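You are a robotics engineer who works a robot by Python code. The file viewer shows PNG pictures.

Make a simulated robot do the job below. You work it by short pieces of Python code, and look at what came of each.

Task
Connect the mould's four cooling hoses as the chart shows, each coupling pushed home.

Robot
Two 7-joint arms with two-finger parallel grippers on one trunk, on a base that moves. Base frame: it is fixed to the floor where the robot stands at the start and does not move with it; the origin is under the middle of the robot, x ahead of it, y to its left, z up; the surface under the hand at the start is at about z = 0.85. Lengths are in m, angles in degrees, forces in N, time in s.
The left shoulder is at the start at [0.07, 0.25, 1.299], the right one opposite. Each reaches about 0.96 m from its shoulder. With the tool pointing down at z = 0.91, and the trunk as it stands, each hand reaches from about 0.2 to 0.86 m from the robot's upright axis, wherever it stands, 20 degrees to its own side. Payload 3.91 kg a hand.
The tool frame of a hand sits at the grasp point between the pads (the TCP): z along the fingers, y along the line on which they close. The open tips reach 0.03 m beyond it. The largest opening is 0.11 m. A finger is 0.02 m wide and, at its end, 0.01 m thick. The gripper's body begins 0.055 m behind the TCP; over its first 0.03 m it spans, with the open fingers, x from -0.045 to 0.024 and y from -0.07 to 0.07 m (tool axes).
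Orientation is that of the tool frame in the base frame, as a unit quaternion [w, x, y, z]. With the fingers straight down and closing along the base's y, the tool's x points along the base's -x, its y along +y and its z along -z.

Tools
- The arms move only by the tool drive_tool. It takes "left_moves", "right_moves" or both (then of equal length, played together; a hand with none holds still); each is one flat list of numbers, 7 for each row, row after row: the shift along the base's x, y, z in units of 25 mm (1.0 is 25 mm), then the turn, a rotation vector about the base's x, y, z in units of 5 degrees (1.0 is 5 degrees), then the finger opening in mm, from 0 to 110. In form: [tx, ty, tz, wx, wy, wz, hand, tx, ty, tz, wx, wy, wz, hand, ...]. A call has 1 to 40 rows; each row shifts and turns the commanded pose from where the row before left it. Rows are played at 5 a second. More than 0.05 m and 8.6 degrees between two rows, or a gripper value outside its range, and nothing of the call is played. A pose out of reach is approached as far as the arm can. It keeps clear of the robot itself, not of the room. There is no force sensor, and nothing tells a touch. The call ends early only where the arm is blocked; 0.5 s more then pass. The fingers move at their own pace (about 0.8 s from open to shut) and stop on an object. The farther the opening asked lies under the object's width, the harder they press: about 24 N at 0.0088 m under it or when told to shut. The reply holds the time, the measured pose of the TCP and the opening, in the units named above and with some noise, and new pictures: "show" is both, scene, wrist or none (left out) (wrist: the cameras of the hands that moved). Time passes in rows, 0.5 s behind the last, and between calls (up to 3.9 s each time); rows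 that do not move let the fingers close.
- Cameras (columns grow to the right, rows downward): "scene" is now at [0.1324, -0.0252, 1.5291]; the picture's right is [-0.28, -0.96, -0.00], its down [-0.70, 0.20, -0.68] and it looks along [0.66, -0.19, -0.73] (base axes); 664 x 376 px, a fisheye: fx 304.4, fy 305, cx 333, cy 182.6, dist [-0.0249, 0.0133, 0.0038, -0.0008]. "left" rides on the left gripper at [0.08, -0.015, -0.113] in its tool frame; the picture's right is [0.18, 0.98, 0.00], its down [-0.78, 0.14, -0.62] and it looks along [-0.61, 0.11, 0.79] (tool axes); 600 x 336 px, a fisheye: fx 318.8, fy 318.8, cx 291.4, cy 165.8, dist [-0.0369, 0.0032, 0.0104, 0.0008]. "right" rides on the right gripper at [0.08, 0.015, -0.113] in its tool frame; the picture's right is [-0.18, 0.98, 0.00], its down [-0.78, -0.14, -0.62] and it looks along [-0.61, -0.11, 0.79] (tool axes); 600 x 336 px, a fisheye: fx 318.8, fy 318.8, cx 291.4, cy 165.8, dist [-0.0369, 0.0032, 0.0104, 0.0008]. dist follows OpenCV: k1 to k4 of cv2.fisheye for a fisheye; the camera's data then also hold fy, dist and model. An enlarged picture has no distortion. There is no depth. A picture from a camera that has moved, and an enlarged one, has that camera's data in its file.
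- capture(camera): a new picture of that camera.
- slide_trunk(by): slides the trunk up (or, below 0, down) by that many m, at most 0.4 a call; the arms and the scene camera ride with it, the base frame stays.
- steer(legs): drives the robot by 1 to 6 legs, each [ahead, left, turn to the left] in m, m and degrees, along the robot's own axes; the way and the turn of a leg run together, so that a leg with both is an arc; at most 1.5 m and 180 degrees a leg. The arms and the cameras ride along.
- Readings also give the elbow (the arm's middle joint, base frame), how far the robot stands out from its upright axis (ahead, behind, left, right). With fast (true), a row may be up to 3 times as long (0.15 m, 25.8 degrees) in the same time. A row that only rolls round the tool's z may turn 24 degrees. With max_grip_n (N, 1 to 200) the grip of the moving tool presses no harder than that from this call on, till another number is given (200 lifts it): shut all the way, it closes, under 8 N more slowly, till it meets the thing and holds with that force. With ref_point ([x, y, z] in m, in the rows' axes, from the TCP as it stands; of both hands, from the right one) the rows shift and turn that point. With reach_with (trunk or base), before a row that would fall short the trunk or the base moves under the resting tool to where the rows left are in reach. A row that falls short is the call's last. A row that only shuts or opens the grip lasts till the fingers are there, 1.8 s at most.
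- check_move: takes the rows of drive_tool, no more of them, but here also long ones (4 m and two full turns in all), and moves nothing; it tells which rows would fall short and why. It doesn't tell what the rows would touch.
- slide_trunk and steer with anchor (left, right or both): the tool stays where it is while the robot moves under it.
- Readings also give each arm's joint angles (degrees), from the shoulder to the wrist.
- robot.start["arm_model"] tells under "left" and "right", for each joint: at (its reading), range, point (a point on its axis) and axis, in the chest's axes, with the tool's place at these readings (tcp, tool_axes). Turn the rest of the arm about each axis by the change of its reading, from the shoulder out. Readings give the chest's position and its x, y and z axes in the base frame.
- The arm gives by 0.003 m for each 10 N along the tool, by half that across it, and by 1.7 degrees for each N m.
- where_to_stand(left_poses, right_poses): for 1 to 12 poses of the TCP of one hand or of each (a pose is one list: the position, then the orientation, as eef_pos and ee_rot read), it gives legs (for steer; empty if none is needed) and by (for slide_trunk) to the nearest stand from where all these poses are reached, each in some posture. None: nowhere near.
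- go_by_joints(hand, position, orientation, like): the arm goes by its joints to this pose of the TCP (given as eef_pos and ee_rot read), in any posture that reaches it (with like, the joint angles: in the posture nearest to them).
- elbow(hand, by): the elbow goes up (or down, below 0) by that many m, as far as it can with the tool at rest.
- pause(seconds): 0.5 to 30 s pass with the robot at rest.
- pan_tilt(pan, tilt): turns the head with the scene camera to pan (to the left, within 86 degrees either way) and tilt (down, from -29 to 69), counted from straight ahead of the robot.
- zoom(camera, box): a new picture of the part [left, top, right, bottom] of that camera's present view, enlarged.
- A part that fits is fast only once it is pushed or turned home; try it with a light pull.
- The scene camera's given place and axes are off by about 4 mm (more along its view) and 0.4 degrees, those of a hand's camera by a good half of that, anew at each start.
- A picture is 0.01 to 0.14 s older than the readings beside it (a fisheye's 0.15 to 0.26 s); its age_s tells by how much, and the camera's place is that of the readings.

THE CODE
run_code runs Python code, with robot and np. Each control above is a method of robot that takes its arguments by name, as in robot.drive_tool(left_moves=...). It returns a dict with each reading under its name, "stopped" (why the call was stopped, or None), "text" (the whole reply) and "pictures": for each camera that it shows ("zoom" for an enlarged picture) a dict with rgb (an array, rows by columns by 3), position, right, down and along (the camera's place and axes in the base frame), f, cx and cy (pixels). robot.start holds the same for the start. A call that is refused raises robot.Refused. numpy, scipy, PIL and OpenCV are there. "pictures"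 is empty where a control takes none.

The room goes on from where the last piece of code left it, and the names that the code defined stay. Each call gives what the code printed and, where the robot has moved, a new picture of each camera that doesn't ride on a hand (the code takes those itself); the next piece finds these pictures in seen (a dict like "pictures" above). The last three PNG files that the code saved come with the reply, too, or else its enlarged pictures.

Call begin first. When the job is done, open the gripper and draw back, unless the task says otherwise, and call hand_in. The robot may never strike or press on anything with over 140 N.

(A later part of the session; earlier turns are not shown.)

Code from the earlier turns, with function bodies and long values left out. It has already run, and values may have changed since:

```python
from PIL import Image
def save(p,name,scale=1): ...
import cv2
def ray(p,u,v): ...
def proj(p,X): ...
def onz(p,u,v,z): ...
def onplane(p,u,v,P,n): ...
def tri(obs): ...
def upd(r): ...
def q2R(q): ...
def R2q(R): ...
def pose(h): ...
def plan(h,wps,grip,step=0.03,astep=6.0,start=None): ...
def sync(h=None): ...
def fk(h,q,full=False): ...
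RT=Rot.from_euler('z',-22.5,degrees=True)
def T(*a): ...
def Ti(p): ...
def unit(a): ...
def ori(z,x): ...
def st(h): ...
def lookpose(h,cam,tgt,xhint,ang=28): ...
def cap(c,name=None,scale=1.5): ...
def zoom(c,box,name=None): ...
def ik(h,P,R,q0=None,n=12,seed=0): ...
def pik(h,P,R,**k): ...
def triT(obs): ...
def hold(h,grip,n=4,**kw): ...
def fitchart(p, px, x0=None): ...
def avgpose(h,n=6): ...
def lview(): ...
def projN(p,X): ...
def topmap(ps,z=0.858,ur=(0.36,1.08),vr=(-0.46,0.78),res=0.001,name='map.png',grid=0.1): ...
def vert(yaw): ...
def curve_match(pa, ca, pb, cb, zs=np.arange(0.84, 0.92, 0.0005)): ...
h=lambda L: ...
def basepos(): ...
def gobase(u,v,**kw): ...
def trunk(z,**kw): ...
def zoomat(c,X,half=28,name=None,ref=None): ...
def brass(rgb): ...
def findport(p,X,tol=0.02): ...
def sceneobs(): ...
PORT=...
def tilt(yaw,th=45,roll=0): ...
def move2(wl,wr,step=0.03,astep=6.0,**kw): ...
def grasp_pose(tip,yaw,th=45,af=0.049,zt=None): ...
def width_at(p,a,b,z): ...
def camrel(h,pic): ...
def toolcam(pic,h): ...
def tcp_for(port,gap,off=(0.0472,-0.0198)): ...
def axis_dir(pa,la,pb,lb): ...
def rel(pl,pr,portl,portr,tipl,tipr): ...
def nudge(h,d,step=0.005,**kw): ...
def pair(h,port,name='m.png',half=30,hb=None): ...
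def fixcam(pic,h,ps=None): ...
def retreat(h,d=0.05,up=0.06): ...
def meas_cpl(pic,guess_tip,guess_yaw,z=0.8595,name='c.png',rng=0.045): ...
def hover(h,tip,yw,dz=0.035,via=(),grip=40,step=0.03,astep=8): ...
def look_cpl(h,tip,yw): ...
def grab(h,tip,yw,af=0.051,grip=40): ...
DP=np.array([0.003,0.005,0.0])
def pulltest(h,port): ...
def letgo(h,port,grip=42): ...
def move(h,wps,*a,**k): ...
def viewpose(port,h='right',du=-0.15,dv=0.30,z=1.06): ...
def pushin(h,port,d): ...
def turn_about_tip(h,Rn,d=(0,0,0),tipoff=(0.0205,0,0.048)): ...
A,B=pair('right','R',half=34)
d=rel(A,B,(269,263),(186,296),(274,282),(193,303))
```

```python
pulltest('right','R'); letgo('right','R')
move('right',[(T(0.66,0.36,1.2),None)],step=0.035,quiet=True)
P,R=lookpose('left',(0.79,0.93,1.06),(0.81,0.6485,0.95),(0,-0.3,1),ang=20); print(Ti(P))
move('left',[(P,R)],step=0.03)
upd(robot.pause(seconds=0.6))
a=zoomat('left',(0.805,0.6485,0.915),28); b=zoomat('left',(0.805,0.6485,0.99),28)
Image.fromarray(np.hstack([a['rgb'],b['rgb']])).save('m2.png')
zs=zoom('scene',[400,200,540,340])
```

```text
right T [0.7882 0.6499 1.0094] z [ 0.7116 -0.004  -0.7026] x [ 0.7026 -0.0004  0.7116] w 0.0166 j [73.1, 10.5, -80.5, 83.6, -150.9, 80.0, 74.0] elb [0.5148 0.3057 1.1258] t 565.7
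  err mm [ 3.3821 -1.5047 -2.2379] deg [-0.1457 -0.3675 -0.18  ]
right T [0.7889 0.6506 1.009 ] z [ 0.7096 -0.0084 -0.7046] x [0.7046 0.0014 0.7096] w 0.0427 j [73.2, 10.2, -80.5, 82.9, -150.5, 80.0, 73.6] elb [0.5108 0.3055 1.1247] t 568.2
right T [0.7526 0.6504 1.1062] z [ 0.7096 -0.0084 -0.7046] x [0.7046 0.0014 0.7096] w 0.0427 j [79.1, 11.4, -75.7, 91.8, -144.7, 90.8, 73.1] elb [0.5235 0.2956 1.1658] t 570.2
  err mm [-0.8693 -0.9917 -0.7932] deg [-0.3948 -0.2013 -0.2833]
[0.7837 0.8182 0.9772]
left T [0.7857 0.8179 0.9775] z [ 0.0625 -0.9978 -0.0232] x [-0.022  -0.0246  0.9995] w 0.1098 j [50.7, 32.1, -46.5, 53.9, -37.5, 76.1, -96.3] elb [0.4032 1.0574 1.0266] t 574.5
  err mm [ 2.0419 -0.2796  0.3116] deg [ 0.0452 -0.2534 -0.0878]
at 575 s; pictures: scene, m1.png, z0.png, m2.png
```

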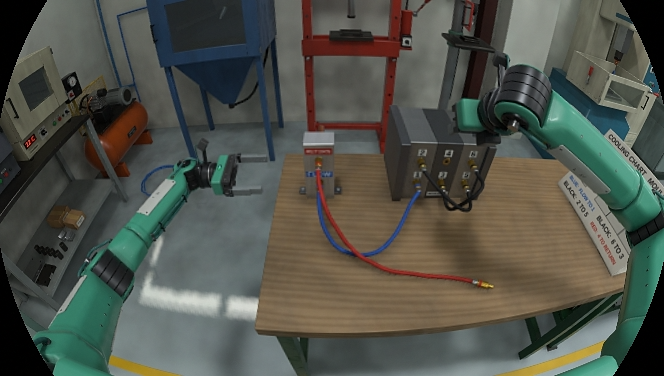

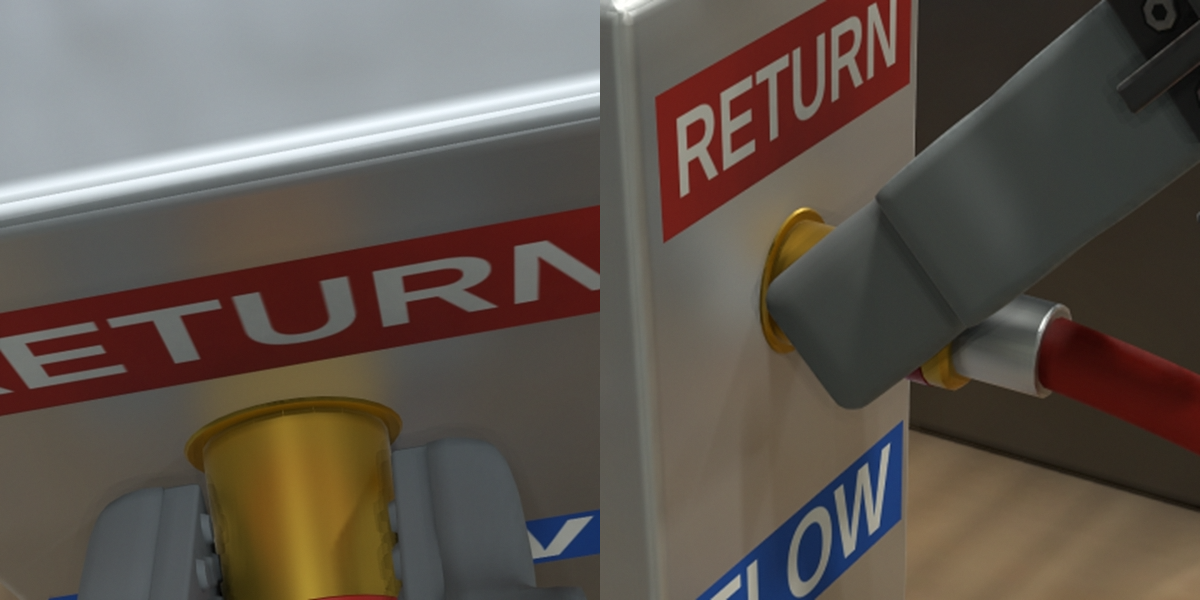

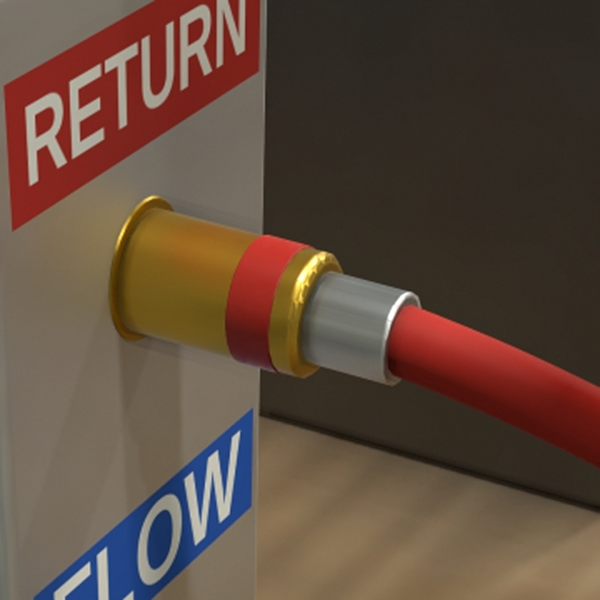

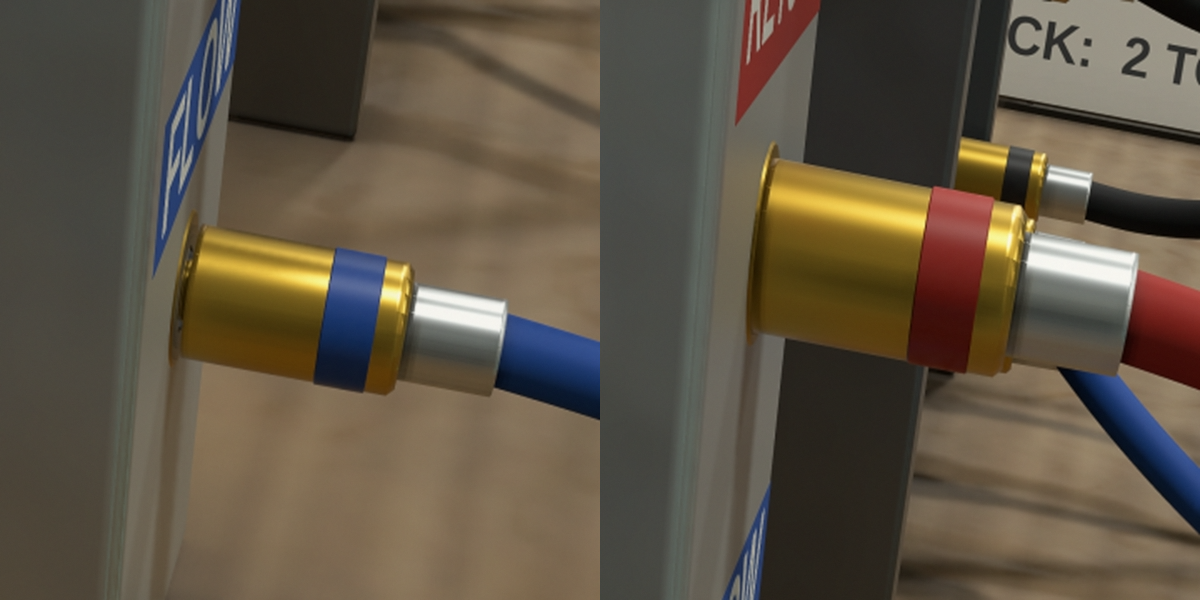

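```python
tipE=Ti(onz(zs,0,0,0.8595))
FR=tilt(0,20,roll=-60); upF=np.array([0,0.866,0.5])
Fp=np.array([0.8205-0.0275,0.649,0.9155])+0.017*upF
zF_=Ti(FR.apply([0,0,1])); print(Fp,zF_)
move('left',[(T(Fp-zF_*0.11),FR)],grip=38,step=0.02)
move('left',[(T(Fp-zF_*0.05),FR)],step=0.01)
upd(robot.pause(seconds=0.6)); l1=fixcam(cap('left'),'left')
im=l1['rgb'].copy(); im=cv2.resize(im,None,fx=2,fy=2,interpolation=cv2.INTER_CUBIC)
for X in [(0.8205,0.649,0.9155),(0.7895,0.649,0.9155),(0.7755,0.649,0.9155)]:
    q=proj(l1,T(X))*2+0.5; cv2.drawMarker(im,(int(q[0]),int(q[1])),(0,255,0),cv2.MARKER_CROSS,14,1)
Image.fromarray(im).save('l.png'); zoomat('scene',(0.78,0.68,0.95),50,'z1.png');
```

```text
[0.793  0.6637 0.924 ] [ 0.342  -0.8138 -0.4698]
left T [0.7558 0.7523 0.9749] z [ 0.341  -0.8164 -0.4661] x [0.9401 0.2948 0.1713] w 0.0377 j [72.2, 46.4, -88.5, 87.1, -49.0, 28.8, 16.8] elb [0.4026 1.134  1.1471] t 579.0
  err mm [ 0.4593 -0.927  -0.7831] deg [-0.2262 -0.0887 -0.1239]
left T [0.7739 0.7049 0.9481] z [ 0.3423 -0.8145 -0.4684] x [0.9396 0.2955 0.1728] w 0.0377 j [70.9, 39.0, -89.4, 81.5, -50.1, 26.3, 17.0] elb [0.4334 1.0941 1.1283] t 580.8
  err mm [-1.9533  0.5244  0.6077] deg [-0.0515 -0.1259 -0.05  ]
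at 581 s; pictures: scene, l.png, z1.png
```

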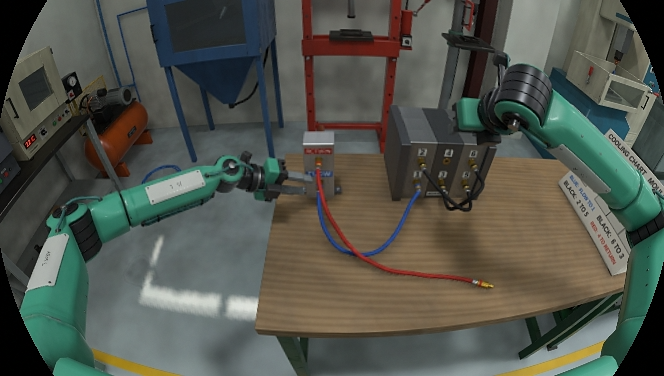

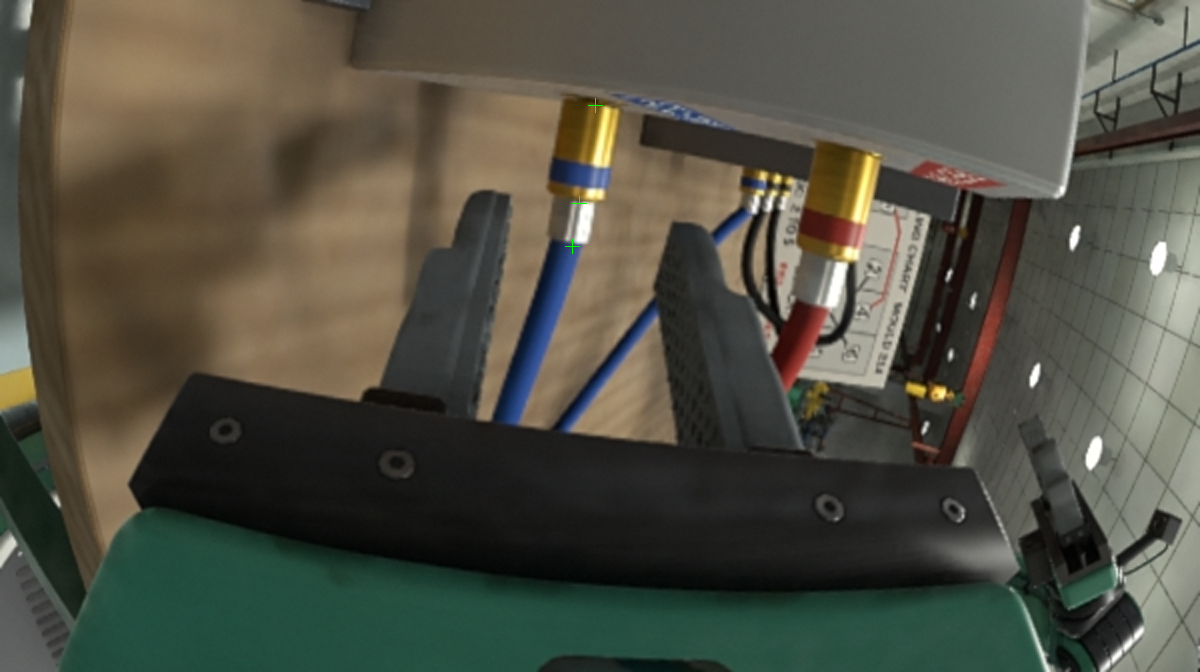

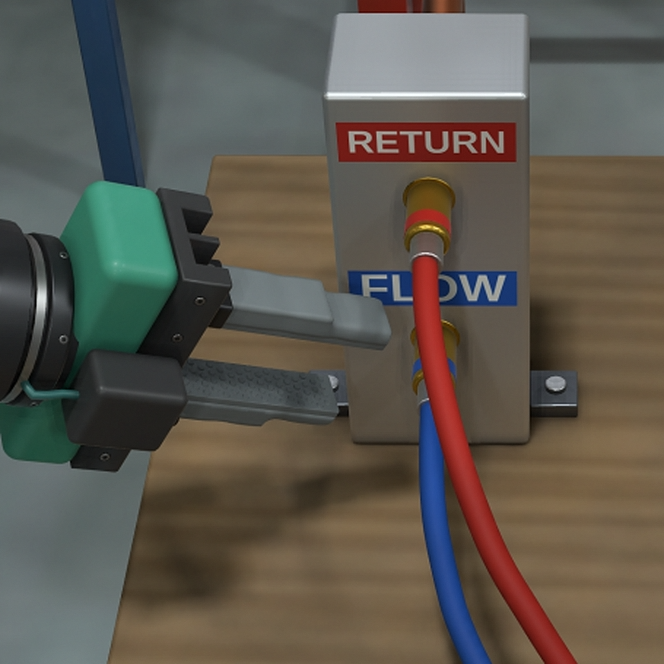

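```python
move('left',[(T(Fp),FR)],step=0.008)
hold('left',0,5)
nudge('left',[6,0,0],step=0.0015)
upd(robot.pause(seconds=0.5)); a=zoomat('scene',(0.80,0.66,0.93),35)
nudge('left',[-6,0,0],step=0.002,quiet=True)
hold('left',38,4)
move('left',[(T(Fp-zF_*0.11),FR)],step=0.012,quiet=True)
P,R=lookpose('left',(0.79,0.93,1.06),(0.81,0.6485,0.95),(0,-0.3,1),ang=20)
move('left',[(P,R)],grip=110,step=0.03)
upd(robot.pause(seconds=0.6))
b=zoomat('left',(0.805,0.6485,0.915),28)
Image.fromarray(np.hstack([a['rgb'][:600,:600],b['rgb']])).save('m2.png')
```

```text
left T [0.7954 0.6647 0.9228] z [ 0.3423 -0.8145 -0.4684] x [0.9396 0.2955 0.1728] w 0.0377 j [69.0, 32.1, -88.9, 74.4, -50.2, 25.7, 15.4] elb [0.4518 1.0505 1.1123] t 583.8
  err mm [ 2.3846  0.9539 -1.2   ] deg [-0.0515 -0.1259 -0.05  ]
left T [0.7955 0.6644 0.9227] z [ 0.3423 -0.8145 -0.4684] x [0.9396 0.2955 0.1728] w 0.017 j [69.0, 32.0, -88.8, 74.3, -50.2, 25.8, 15.4] elb [0.4518 1.0505 1.1123] t 585.4
left T [0.7957 0.6645 0.9229] z [ 0.335  -0.8172 -0.469 ] x [0.9422 0.2903 0.1671] w 0.0168 j [68.9, 31.8, -88.6, 73.8, -49.9, 26.4, 15.0] elb [0.4554 1.0526 1.1082] t 586.6
  err mm [-3.3158  0.7533 -1.1   ] deg [-0.1389  0.1978 -0.3826]
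left T [0.7924 0.6643 0.9227] z [ 0.3423 -0.8145 -0.4684] x [0.9396 0.2955 0.1728] w 0.0378 j [69.1, 32.2, -89.2, 74.9, -50.4, 25.2, 15.9] elb [0.4533 1.0539 1.1127] t 589.1
left T [0.7809 0.8207 0.977 ] z [ 0.0613 -0.9978 -0.024 ] x [-0.0208 -0.0253  0.9995] w 0.1101 j [50.0, 32.1, -45.0, 54.5, -38.7, 76.4, -95.5] elb [0.4039 1.0585 1.0254] t 595.1
  err mm [-2.7831  2.4844 -0.1884] deg [ 0.0892 -0.1843 -0.1525]
at 596 s; pictures: scene, m2.png
```

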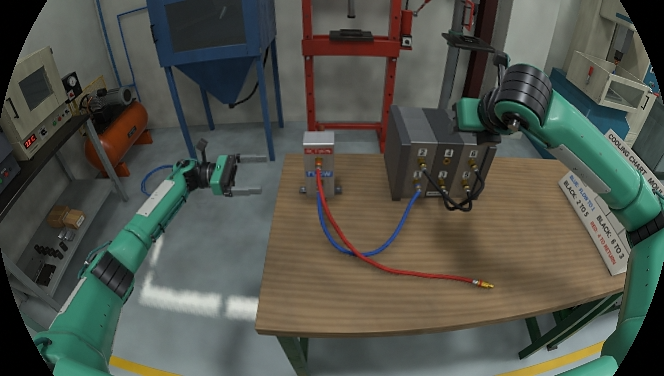

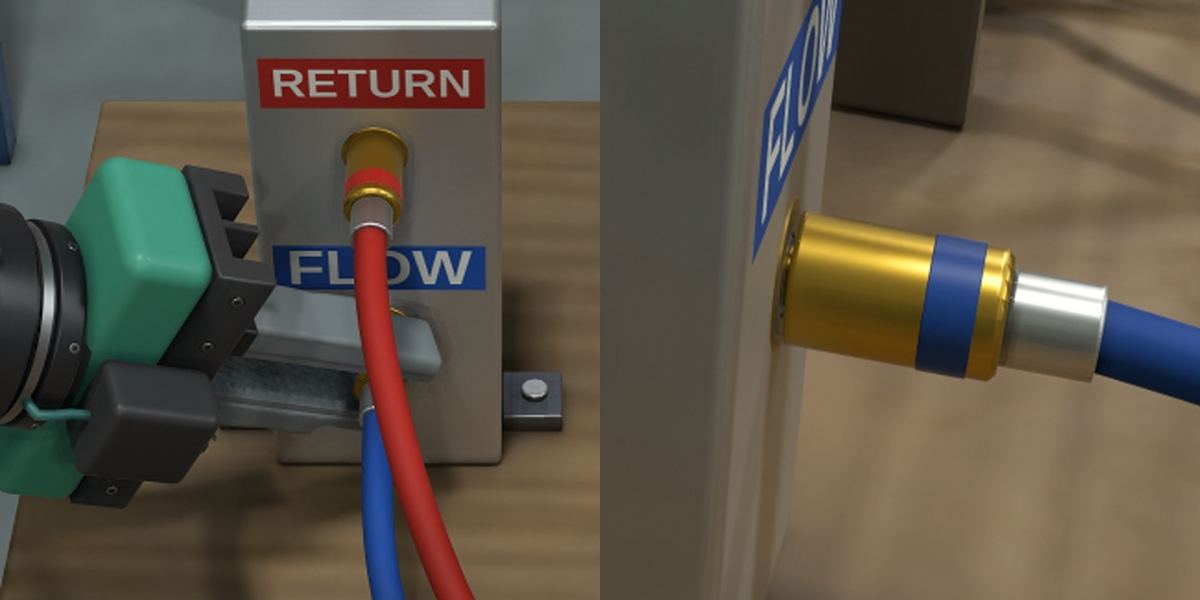

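```python
FR=tilt(0,30,roll=-63); upF=np.array([0,np.sin(np.radians(63)),np.cos(np.radians(63))])
Fp=np.array([0.8205-0.0325,0.649,0.9155])+0.0175*upF; zF_=Ti(FR.apply([0,0,1]))
move('left',[(T(Fp-zF_*0.11),FR)],grip=38,step=0.02,quiet=True)
move('left',[(T(Fp),FR)],step=0.008)
hold('left',0,5)
def own(h,X,half=32):
    upd(robot.pause(seconds=0.5)); return zoomat(h,X,half)['rgb']
ims=[own('left',(0.815,0.649,0.9155))]
nudge('left',[6,0,0],step=0.0015); ims.append(own('left',(0.815,0.649,0.9155)))
nudge('left',[4,0,0],step=0.001); ims.append(own('left',(0.815,0.649,0.9155)))
nudge('left',[-10,0,0],step=0.002); ims.append(own('left',(0.815,0.649,0.9155)))
Image.fromarray(np.vstack([np.hstack(ims[:2]),np.hstack(ims[2:])])).save('m.png')
```

```text
left T [0.7868 0.6666 0.921 ] z [ 0.4982 -0.7728 -0.3932] x [0.867  0.4424 0.2291] w 0.038 j [71.0, 34.5, -96.7, 81.4, -42.9, 7.7, 12.1] elb [0.4473 1.0679 1.1249] t 602.3
  err mm [-1.219   2.0398 -2.4448] deg [ 0.0684 -0.107  -0.1858]
left T [0.786  0.6667 0.9226] z [ 0.4985 -0.7746 -0.3891] x [0.8669 0.4429 0.2289] w 0.0169 j [70.9, 34.4, -96.5, 81.3, -43.0, 7.9, 12.0] elb [0.4496 1.0689 1.1271] t 603.6
left T [0.7864 0.6669 0.9231] z [ 0.4894 -0.7772 -0.3956] x [0.872  0.4343 0.2257] w 0.0167 j [70.7, 34.1, -96.0, 80.5, -42.8, 9.1, 11.8] elb [0.4497 1.0662 1.1238] t 605.2
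  err mm [-7.6493  2.2945 -0.3448] deg [ 0.094   0.1318 -0.7157]
left T [0.7891 0.6662 0.9236] z [ 0.4851 -0.7802 -0.395 ] x [0.8745 0.432  0.2207] w 0.0167 j [70.6, 33.9, -95.6, 79.9, -42.7, 9.8, 11.6] elb [0.4489 1.0664 1.1226] t 606.7
  err mm [-8.8738  1.6041  0.1552] deg [-0.0963  0.3666 -0.914 ]
left T [0.7888 0.6656 0.9233] z [ 0.4985 -0.7739 -0.3906] x [0.8669 0.4427 0.2291] w 0.0167 j [71.2, 34.3, -96.9, 81.2, -42.8, 7.8, 12.3] elb [0.4533 1.0665 1.1273] t 608.4
  err mm [ 0.8173  1.0432 -0.1448] deg [-0.0729 -0.1768 -0.2026]
at 609 s; pictures: scene, m.png
```

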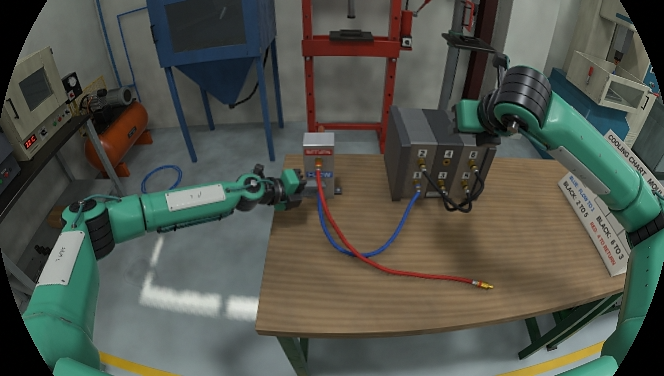

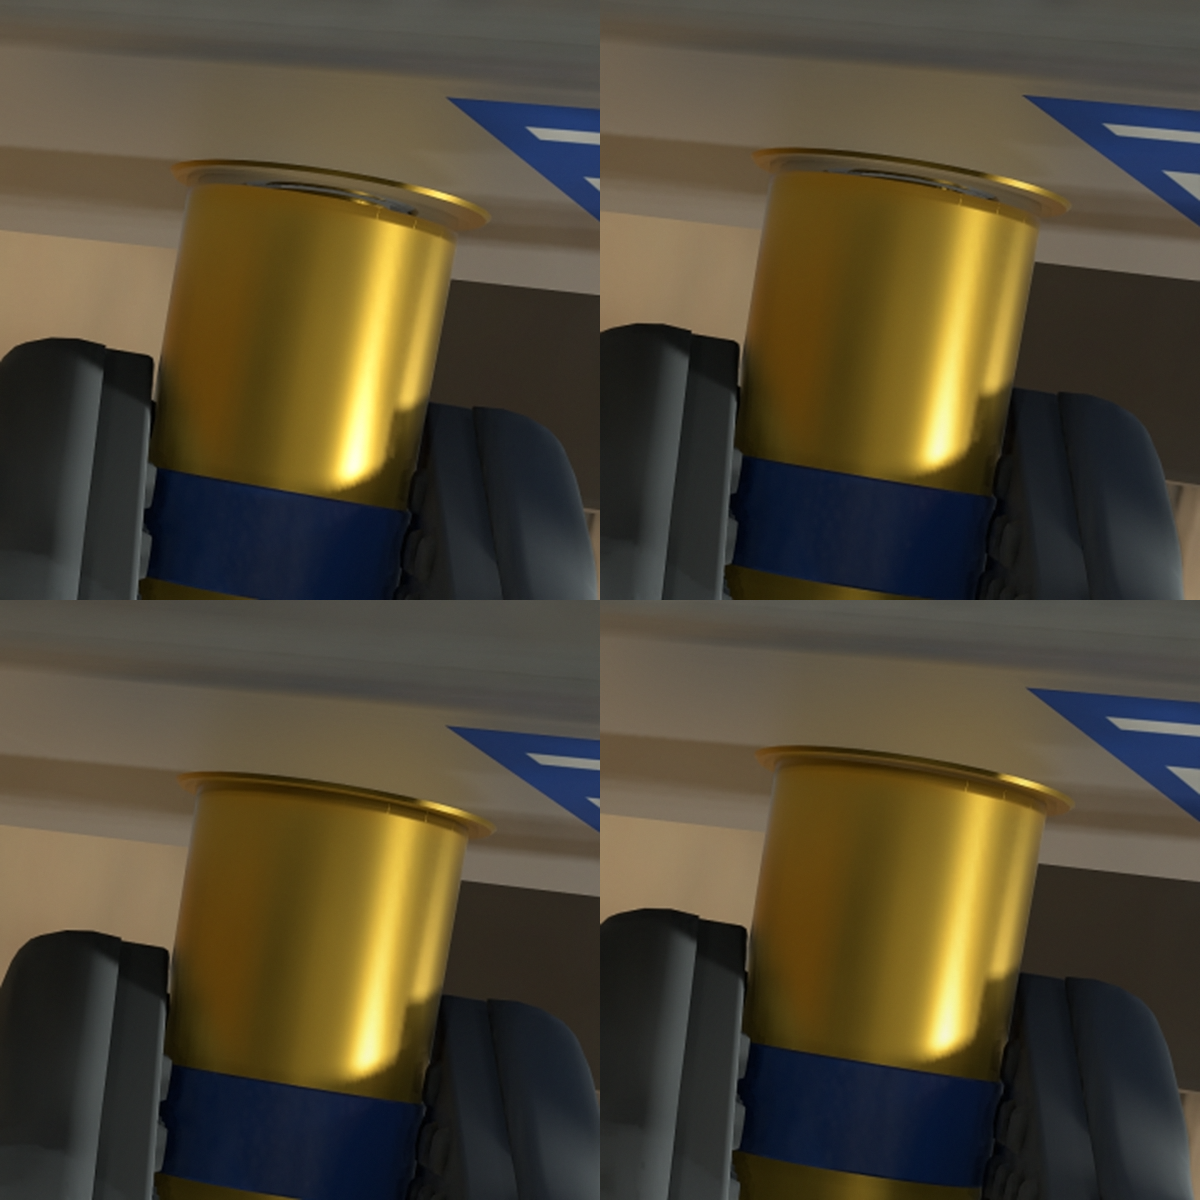

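```python
ims=[own('left',(0.815,0.649,0.9155),24)]
nudge('left',[10,0,0],step=0.002); ims.append(own('left',(0.815,0.649,0.9155),24))
nudge('left',[3.5,0,0],step=0.001); ims.append(own('left',(0.815,0.649,0.9155),24))
nudge('left',[-12,0,0],step=0.002); ims.append(own('left',(0.815,0.649,0.9155),24))
Image.fromarray(np.vstack([np.hstack([i[:400] for i in ims[:2]]),np.hstack([i[:400] for i in ims[2:]])])).save('m.png')
```

```text
left T [0.787  0.6659 0.924 ] z [ 0.4858 -0.7804 -0.3937] x [0.8741 0.4314 0.2235] w 0.0167 j [70.7, 33.9, -95.8, 80.0, -42.7, 9.5, 11.7] elb [0.4491 1.0623 1.1218] t 610.6
  err mm [-11.0436   1.3548   0.5552] deg [-0.0784  0.1895 -0.9517]
left T [0.7914 0.665  0.9235] z [ 0.4793 -0.7826 -0.3973] x [0.8776 0.4254 0.2208] w 0.0169 j [70.3, 33.6, -95.1, 79.2, -42.6, 10.6, 11.3] elb [0.4513 1.063  1.1214] t 612.3
  err mm [-10.1302   0.3687   0.0552] deg [ 0.0342  0.4242 -1.3112]
left T [0.791  0.6646 0.9232] z [ 0.4946 -0.776  -0.3913] x [0.8691 0.4395 0.2269] w 0.0166 j [70.9, 34.2, -96.2, 80.8, -42.8, 8.3, 11.8] elb [0.4497 1.065  1.1234] t 614.2
  err mm [ 1.4844 -0.0075 -0.2448] deg [-0.1041 -0.0495 -0.4217]
at 615 s; pictures: scene, m.png
```

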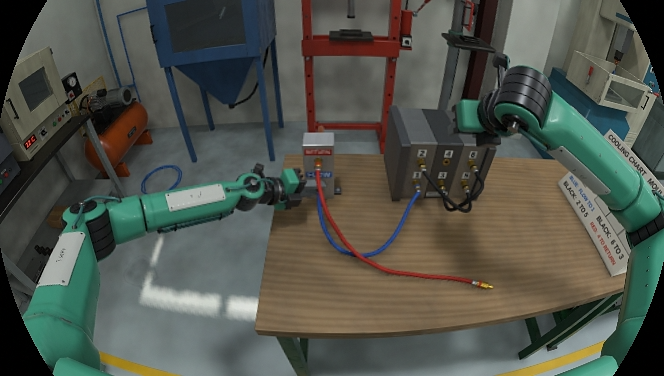

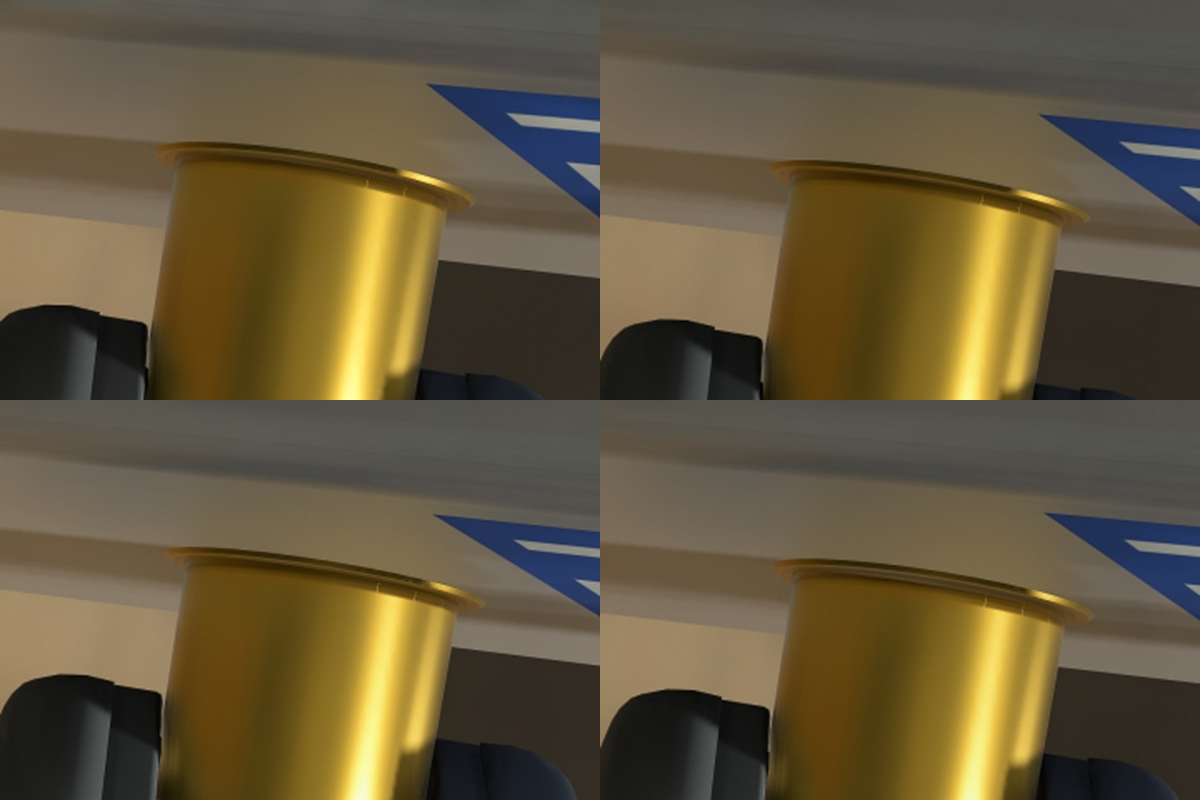

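```python
hold('left',38,4)
move('left',[(T(Fp-zF_*0.11),FR)],step=0.012,quiet=True)
P,R=lookpose('left',(0.79,0.93,1.06),(0.81,0.6485,0.95),(0,-0.3,1),ang=20)
move('left',[(P,R)],grip=110,step=0.03,quiet=True)
move('right',[(T(0.76,0.315,1.16),tilt(0,25)),(T(0.778,0.315,1.10),None)],grip=110,step=0.02)
upd(robot.pause(seconds=0.6))
b=zoomat('left',(0.805,0.6485,0.915),28); save(b,'z0.png')
def gapsheet(h,keys,name='m.png',half=20):
    ref=fixcam(cap(h),h); ims=[]
    for k in keys:
        X=PORT[k]+[0.004,0.005,0.001]; z=fixcam(zoomat(h,X,25,ref=ref),h)
        # rectify on the horizontal plane through the coupling's axis: 20 px per mm
        res=0.00006; us=np.arange(X[0]+0.006,X[0]-0.012,-res); vs=np.arange(X[1]+0.016,X[1]-0.016,-res); V,U=np.meshgrid(vs,us)
        W=RT.apply(np.stack([U,V,np.full_like(U,X[2])],-1).reshape(-1,3)).reshape(U.shape+(3,)); x,y=projN(z,W)
        im=cv2.remap(np.ascontiguousarray(z['rgb']),x.astype(np.float32),y.astype(np.float32),cv2.INTER_CUBIC)[:299,:532].copy()
        im=np.clip(im.astype(float)*1.4,0,255).astype(np.uint8); cv2.putText(im,k,(5,28),0,1,(255,255,255),2); ims.append(im)
    while len(ims)%3: ims.append(np.zeros_like(ims[0]))
    Image.fromarray(np.vstack([np.hstack(ims[i:i+3]) for i in range(0,len(ims),3)])).save(name); return ref
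ref=gapsheet('right','246135'); save(ref,'r.png',1.6)
```

```text
left T [0.787  0.6672 0.922 ] z [ 0.5032 -0.7712 -0.3899] x [0.8641 0.4475 0.2302] w 0.0379 j [71.3, 34.4, -97.1, 81.4, -42.7, 7.3, 12.4] elb [0.4511 1.0658 1.1271] t 615.8
right T [0.779  0.314  1.0969] z [ 0.4247 -0.003  -0.9053] x [0.9053 0.0014 0.4247] w 0.1097 j [75.9, 45.8, -64.5, 92.2, -116.7, 86.6, 41.3] elb [0.4169 0.0853 1.1777] t 624.7
  err mm [ 1.0279 -0.9752 -3.1   ] deg [-0.1878 -0.133  -0.0003]
at 625 s; pictures: scene, z0.png, m.png, r.png
```

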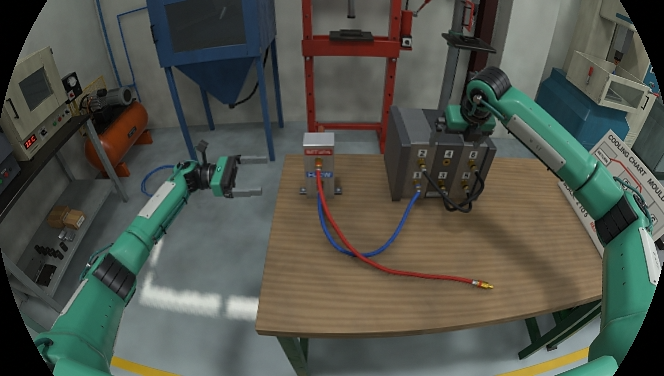

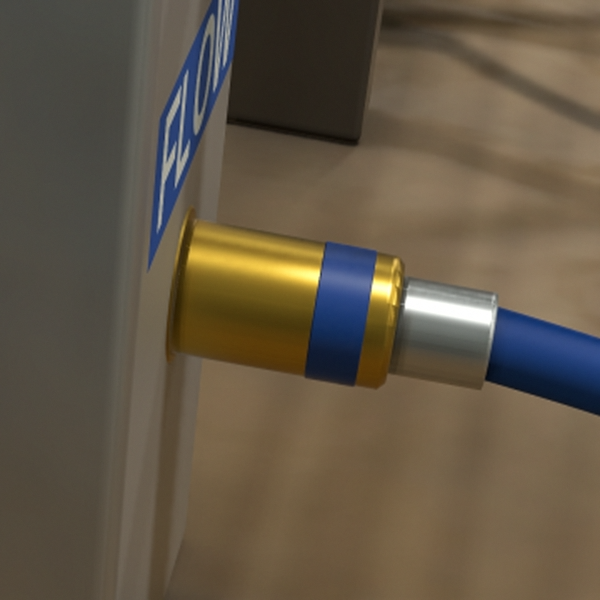

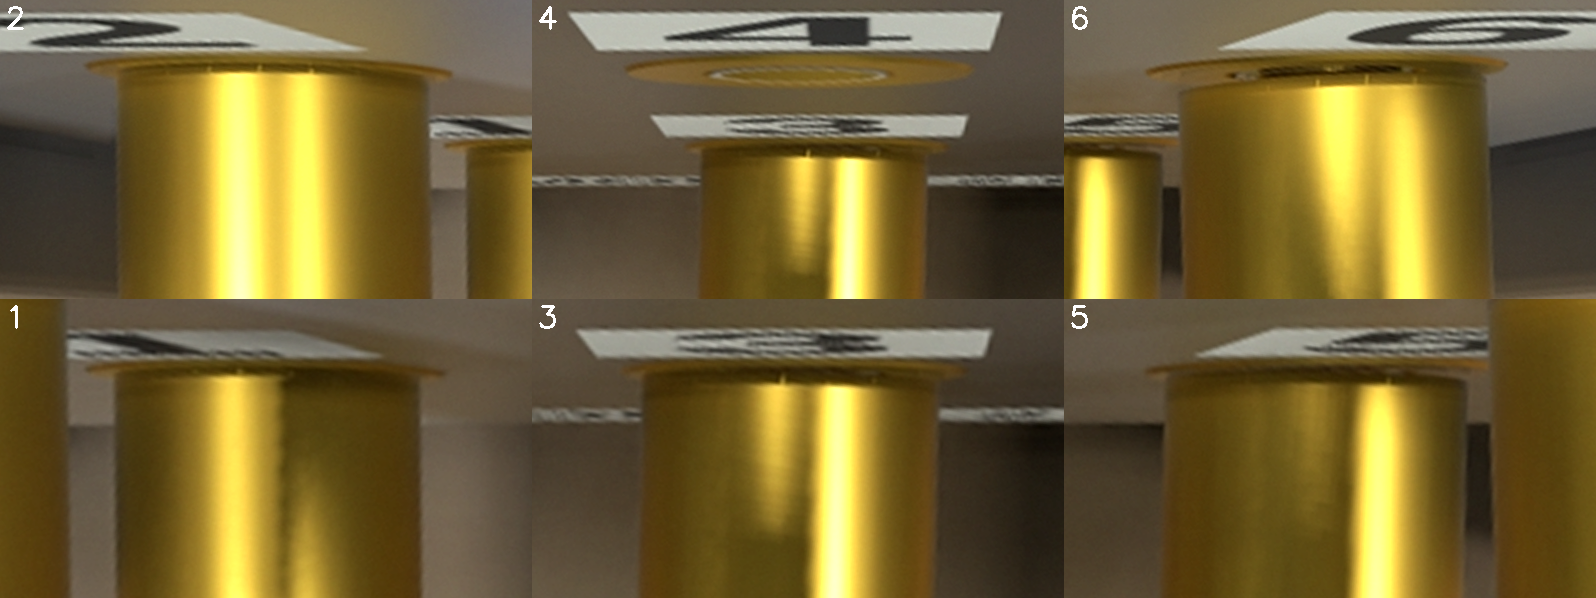

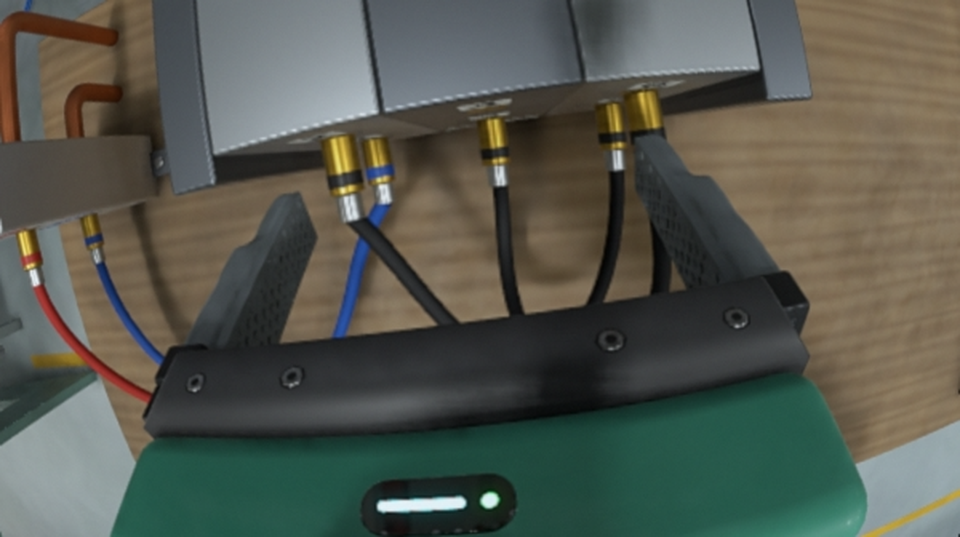

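```python
R6=tilt(0,40); z6=Ti(R6.apply([0,0,1])); P6=np.array([0.8205-0.0345,0.2295,0.9905+0.0185])
move('right',[(T(0.74,0.25,1.12),R6),(T(P6-z6*0.07),R6)],grip=36,step=0.02,quiet=True)
move('right',[(T(P6-z6*0.03),R6)],step=0.01)
upd(robot.pause(seconds=0.6)); l1=fixcam(zoom('right',[230,10,370,150]),'right')
im=l1['rgb'].copy()
for X in [(0.8205,0.2295,0.9905),(0.7895,0.2295,0.9905),(0.7755,0.2295,0.9905)]:
    q=proj(l1,T(X)); cv2.drawMarker(im,(int(q[0]),int(q[1])),(0,255,0),cv2.MARKER_CROSS,14,1)
Image.fromarray(im).save('r.png')
```

```text
right T [0.7679 0.2291 1.0314] z [ 0.6421 -0.0004 -0.7666] x [0.7666 0.001  0.6421] w 0.0358 j [64.4, 59.1, -64.4, 99.3, -127.9, 63.7, 42.0] elb [0.3356 0.0223 1.1503] t 628.7
  err mm [ 1.1646 -0.4059 -0.5813] deg [-0.0537  0.053   0.0279]
at 629 s; pictures: scene, r.png
```

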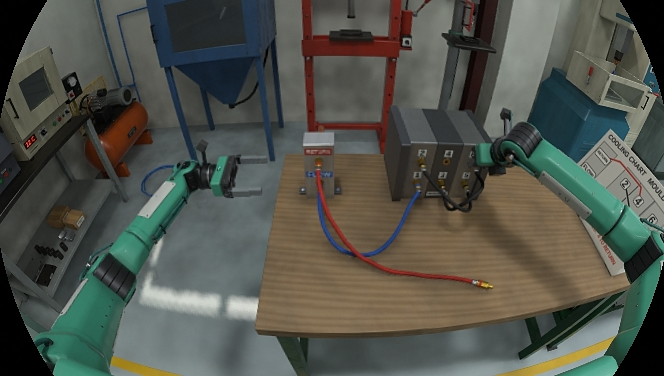

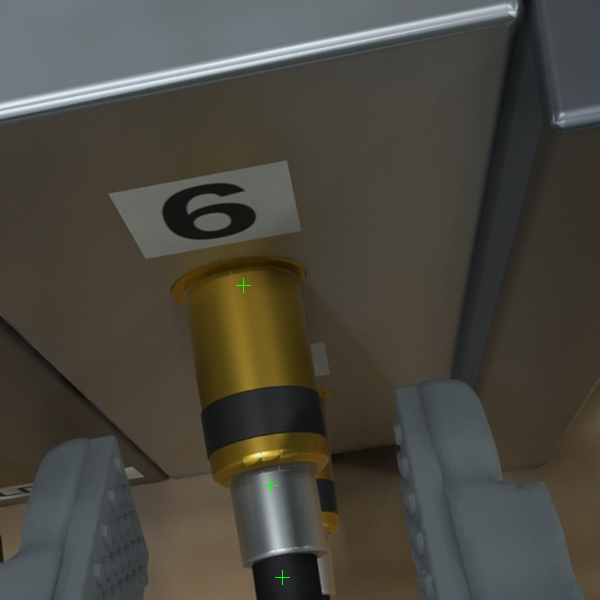

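```python
move('right',[(T(P6),R6)],step=0.008)
hold('right',0,5)
X6=(0.815,0.2295,0.9905)
ims=[own('right',X6,26)]
nudge('right',[11,0,0],step=0.0015); ims.append(own('right',X6,26))
nudge('right',[-14,0,0],step=0.002); ims.append(own('right',X6,26))
nudge('right',[4,0,0],step=0.002,quiet=True)
hold('right',38,4); ims.append(own('right',X6,26))
Image.fromarray(np.vstack([np.hstack([i[:450] for i in ims[:2]]),np.hstack([i[:450] for i in ims[2:]])])).save('m1.png')
retreat('right')
move('right',[(T(0.76,0.315,1.13),tilt(0,25)),(T(0.778,0.315,1.10),None)],grip=110,step=0.02,quiet=True)
upd(robot.pause(seconds=0.6)); ref=gapsheet('right','246135')
```

```text
right T [0.7866 0.2289 1.0077] z [ 0.6421 -0.0004 -0.7666] x [0.7666 0.001  0.6421] w 0.0358 j [63.2, 56.6, -65.0, 95.0, -129.3, 61.2, 41.0] elb [0.3469 0.0306 1.1384] t 630.5
  err mm [ 0.5653 -0.5681 -1.3   ] deg [-0.0537  0.053   0.0279]
right T [0.7865 0.2288 1.0076] z [ 0.6401  0.0025 -0.7683] x [0.7683 0.0045 0.6401] w 0.0168 j [63.2, 56.6, -65.0, 95.0, -129.1, 61.1, 40.7] elb [0.3463 0.0313 1.1382] t 631.8
right T [0.7885 0.2298 1.0067] z [ 0.6286  0.0007 -0.7778] x [0.7777 0.0018 0.6286] w 0.0169 j [63.7, 55.5, -65.1, 93.2, -128.1, 61.8, 39.5] elb [0.3537 0.0382 1.1387] t 634.3
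  err mm [-8.5329  0.3279 -2.3   ] deg [-0.0335  1.0551  0.1067]
right T [0.7897 0.2297 1.0061] z [ 0.6436  0.0006 -0.7654] x [0.7654 0.0027 0.6436] w 0.0169 j [63.0, 56.7, -64.7, 95.1, -129.4, 60.9, 40.8] elb [0.3466 0.0325 1.1389] t 636.4
  err mm [ 6.713   0.1945 -2.9   ] deg [-0.0712 -0.0602  0.1412]
right T [0.7883 0.2279 1.0068] z [ 0.6406 -0.0014 -0.7679] x [ 0.7679 -0.0007  0.6406] w 0.0376 j [63.0, 56.5, -64.7, 94.8, -129.3, 61.2, 40.8] elb [0.3482 0.0353 1.1394] t 638.7
right T [0.7565 0.2287 1.1073] z [ 0.6435 -0.     -0.7655] x [0.7655 0.0008 0.6435] w 0.0376 j [70.6, 60.4, -61.8, 102.3, -122.5, 71.5, 40.5] elb [0.3403 0.019  1.1738] t 641.2
  err mm [ 1.6041 -0.8051 -0.0022] deg [-0.0327 -0.0525  0.0356]
at 644 s; pictures: scene, m1.png, m.png
```

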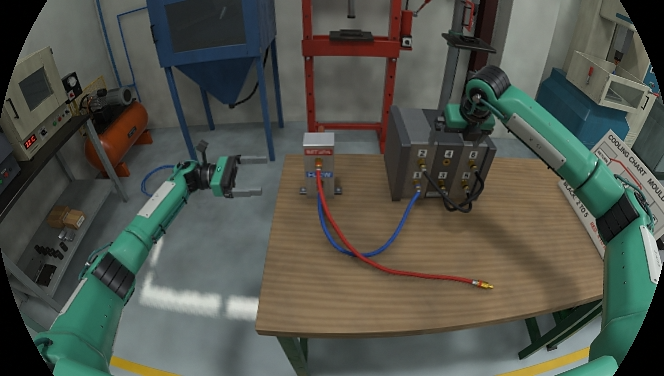

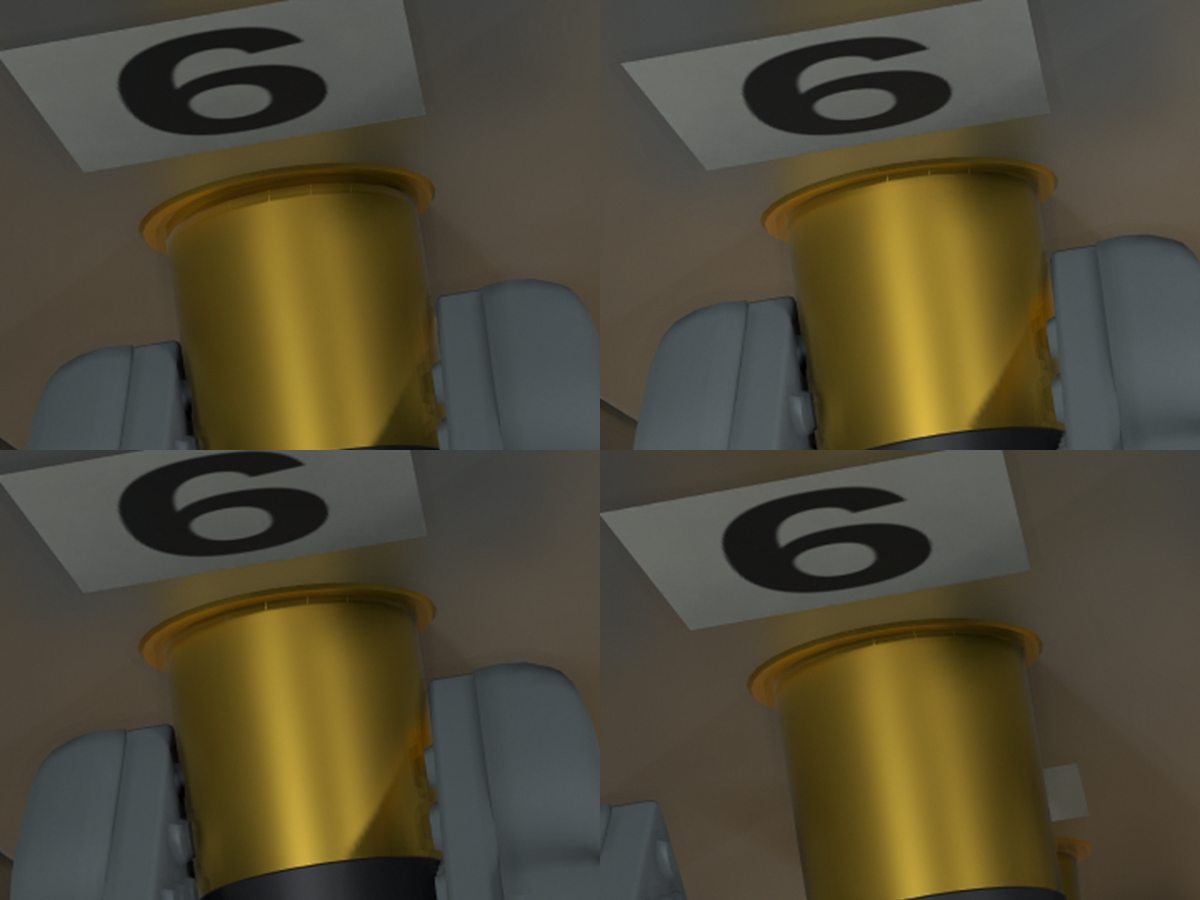

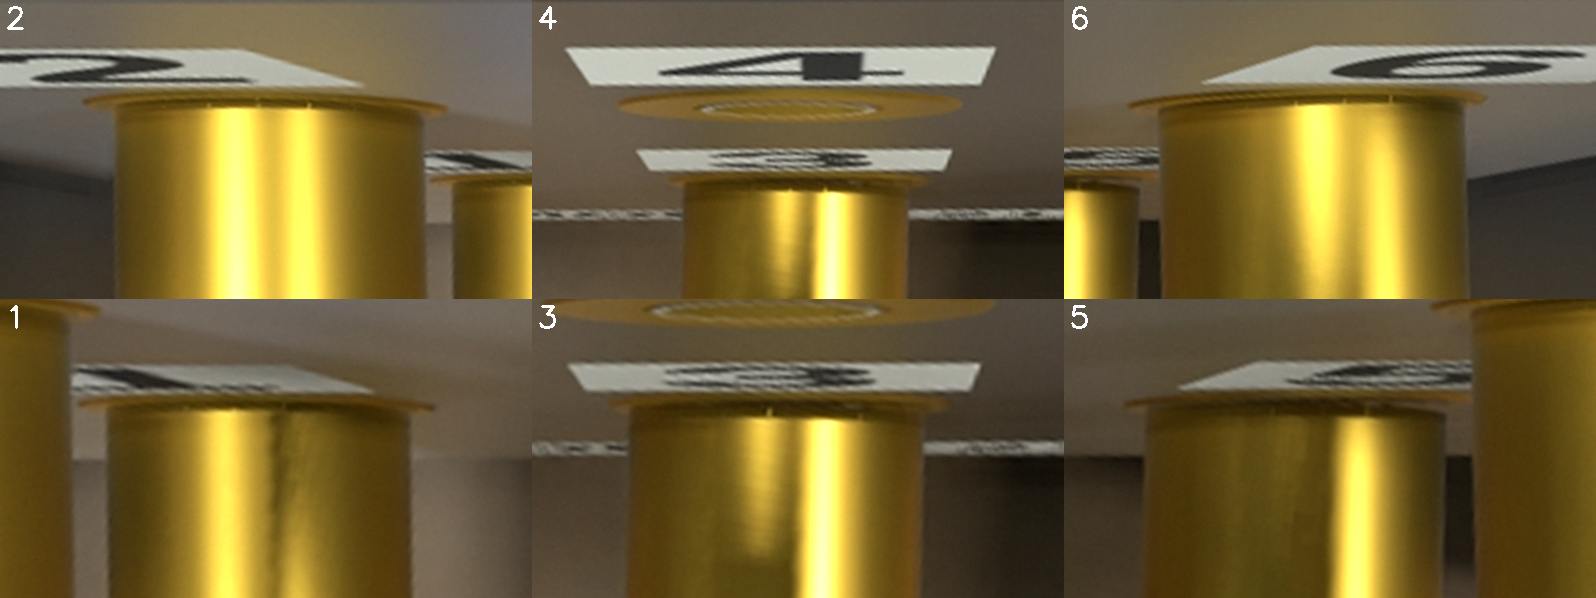

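```python
move('right',[(T(0.72,0.315,1.16),None),(T(0.64,0.30,1.22),tilt(0))],step=0.03,quiet=True)
move('left',[(T(0.68,0.84,1.12),None),(T(0.60,0.82,1.15),tilt(-90))],grip=40,step=0.03,quiet=True)
gobase(0.06,0.24); st('left'); st('right')
zs=zoomat('scene',(0.53,0.2,0.86),40,'z1.png')
```

```text
base (array([0.0599, 0.2435]), 0.3000000000000007) [0.606, 0.29, 0.67, 0.682]
left T [0.6029 0.4575 1.1484] z [-0.003  -0.7063 -0.7079] x [-0.0051 -0.7079  0.7063] w 0.0404 j [68.3, 59.4, -55.0, 109.2, -64.6, 75.4, -43.7] elb [0.3365 0.8282 1.1679] t 651.8
right T [ 0.6396 -0.0665  1.2185] z [ 0.7082 -0.0034 -0.706 ] x [ 0.7059 -0.0071  0.7082] w 0.1098 j [79.2, 63.6, -56.9, 125.3, -119.2, 87.6, 55.7] elb [ 0.3243 -0.3593  1.2112] t 651.8
at 652 s; pictures: scene, z1.png
```

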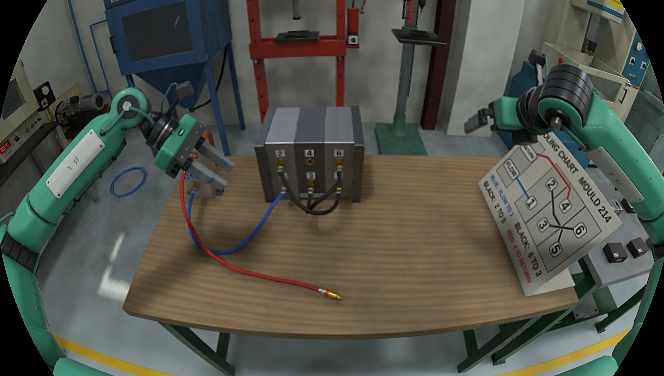

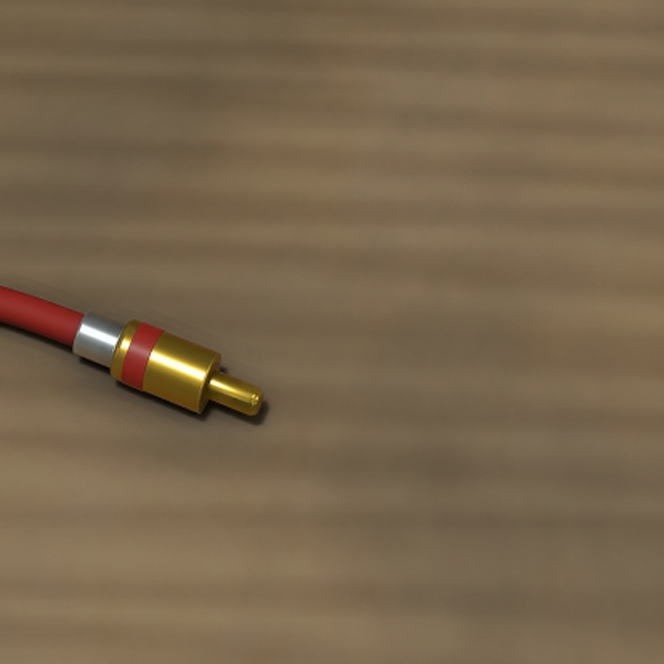

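```python
tipE=Ti(onz(zs,261,402,0.8595)); rearE=Ti(onz(zs,78,331,0.8595)); d=tipE-rearE; ywE=np.degrees(np.arctan2(d[1],d[0])); print(tipE,ywE)
tip,yw=hover('left',tipE+[0.004,0.004,0],ywE,via=[(T(0.53,0.30,1.08),tilt(ywE))],astep=7)
gp,gR=grasp_pose(tip,yw)
path4=[(T(0.53,0.27,0.95),gR),(T(0.57,0.27,1.04),tilt(-75)),(T(0.67,0.29,1.07),tilt(-20)),(T(0.74,0.305,1.06),tilt(0)),(T(tcp_for('4',0.022,(0.05,-0.0198))+DP+[0,0,0.002]),tilt(0))]
rows,e,g=plan('left',[(T(gp),gR)]+path4+[(T(tcp_for('4',-0.025,(0.05,-0.0198))+DP),None)],40,0.03,7); print(robot.check_move(left_moves=sum(rows,[]))['text'])
g0=grab('left',tip,yw,af=0.052)
```

```text
[0.5011 0.2186 0.8595] -111.99183584510396
left T [0.5298 0.2816 0.9149] z [-0.2694 -0.6558 -0.7052] x [-0.2605 -0.6554  0.709 ] w 0.0404 j [52.3, 38.6, -70.9, 107.2, -82.8, 64.4, -56.8] elb [0.392  0.7291 1.0453] t 654.9
  err mm [ 0.6832 -0.3448  0.4   ] deg [-0.0177  0.3588 -0.0121]
coupling tip [0.5031 0.2195 0.8595] yaw -112.7 fill 0.92
every row is in reach
coupling tip [0.5029 0.2201 0.8595] yaw -112.7 fill 0.92
residual mm [-0.7886  1.3763 -0.4   ]
left T [0.5226 0.269  0.8794] z [-0.2689 -0.6497 -0.711 ] x [-0.2743 -0.656   0.7032] w 0.0163 j [49.8, 36.6, -72.7, 104.9, -85.6, 62.3, -58.7] elb [0.3898 0.7165 1.027 ] t 659.4
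at 660 s; pictures: scene, c.png, g.png
```

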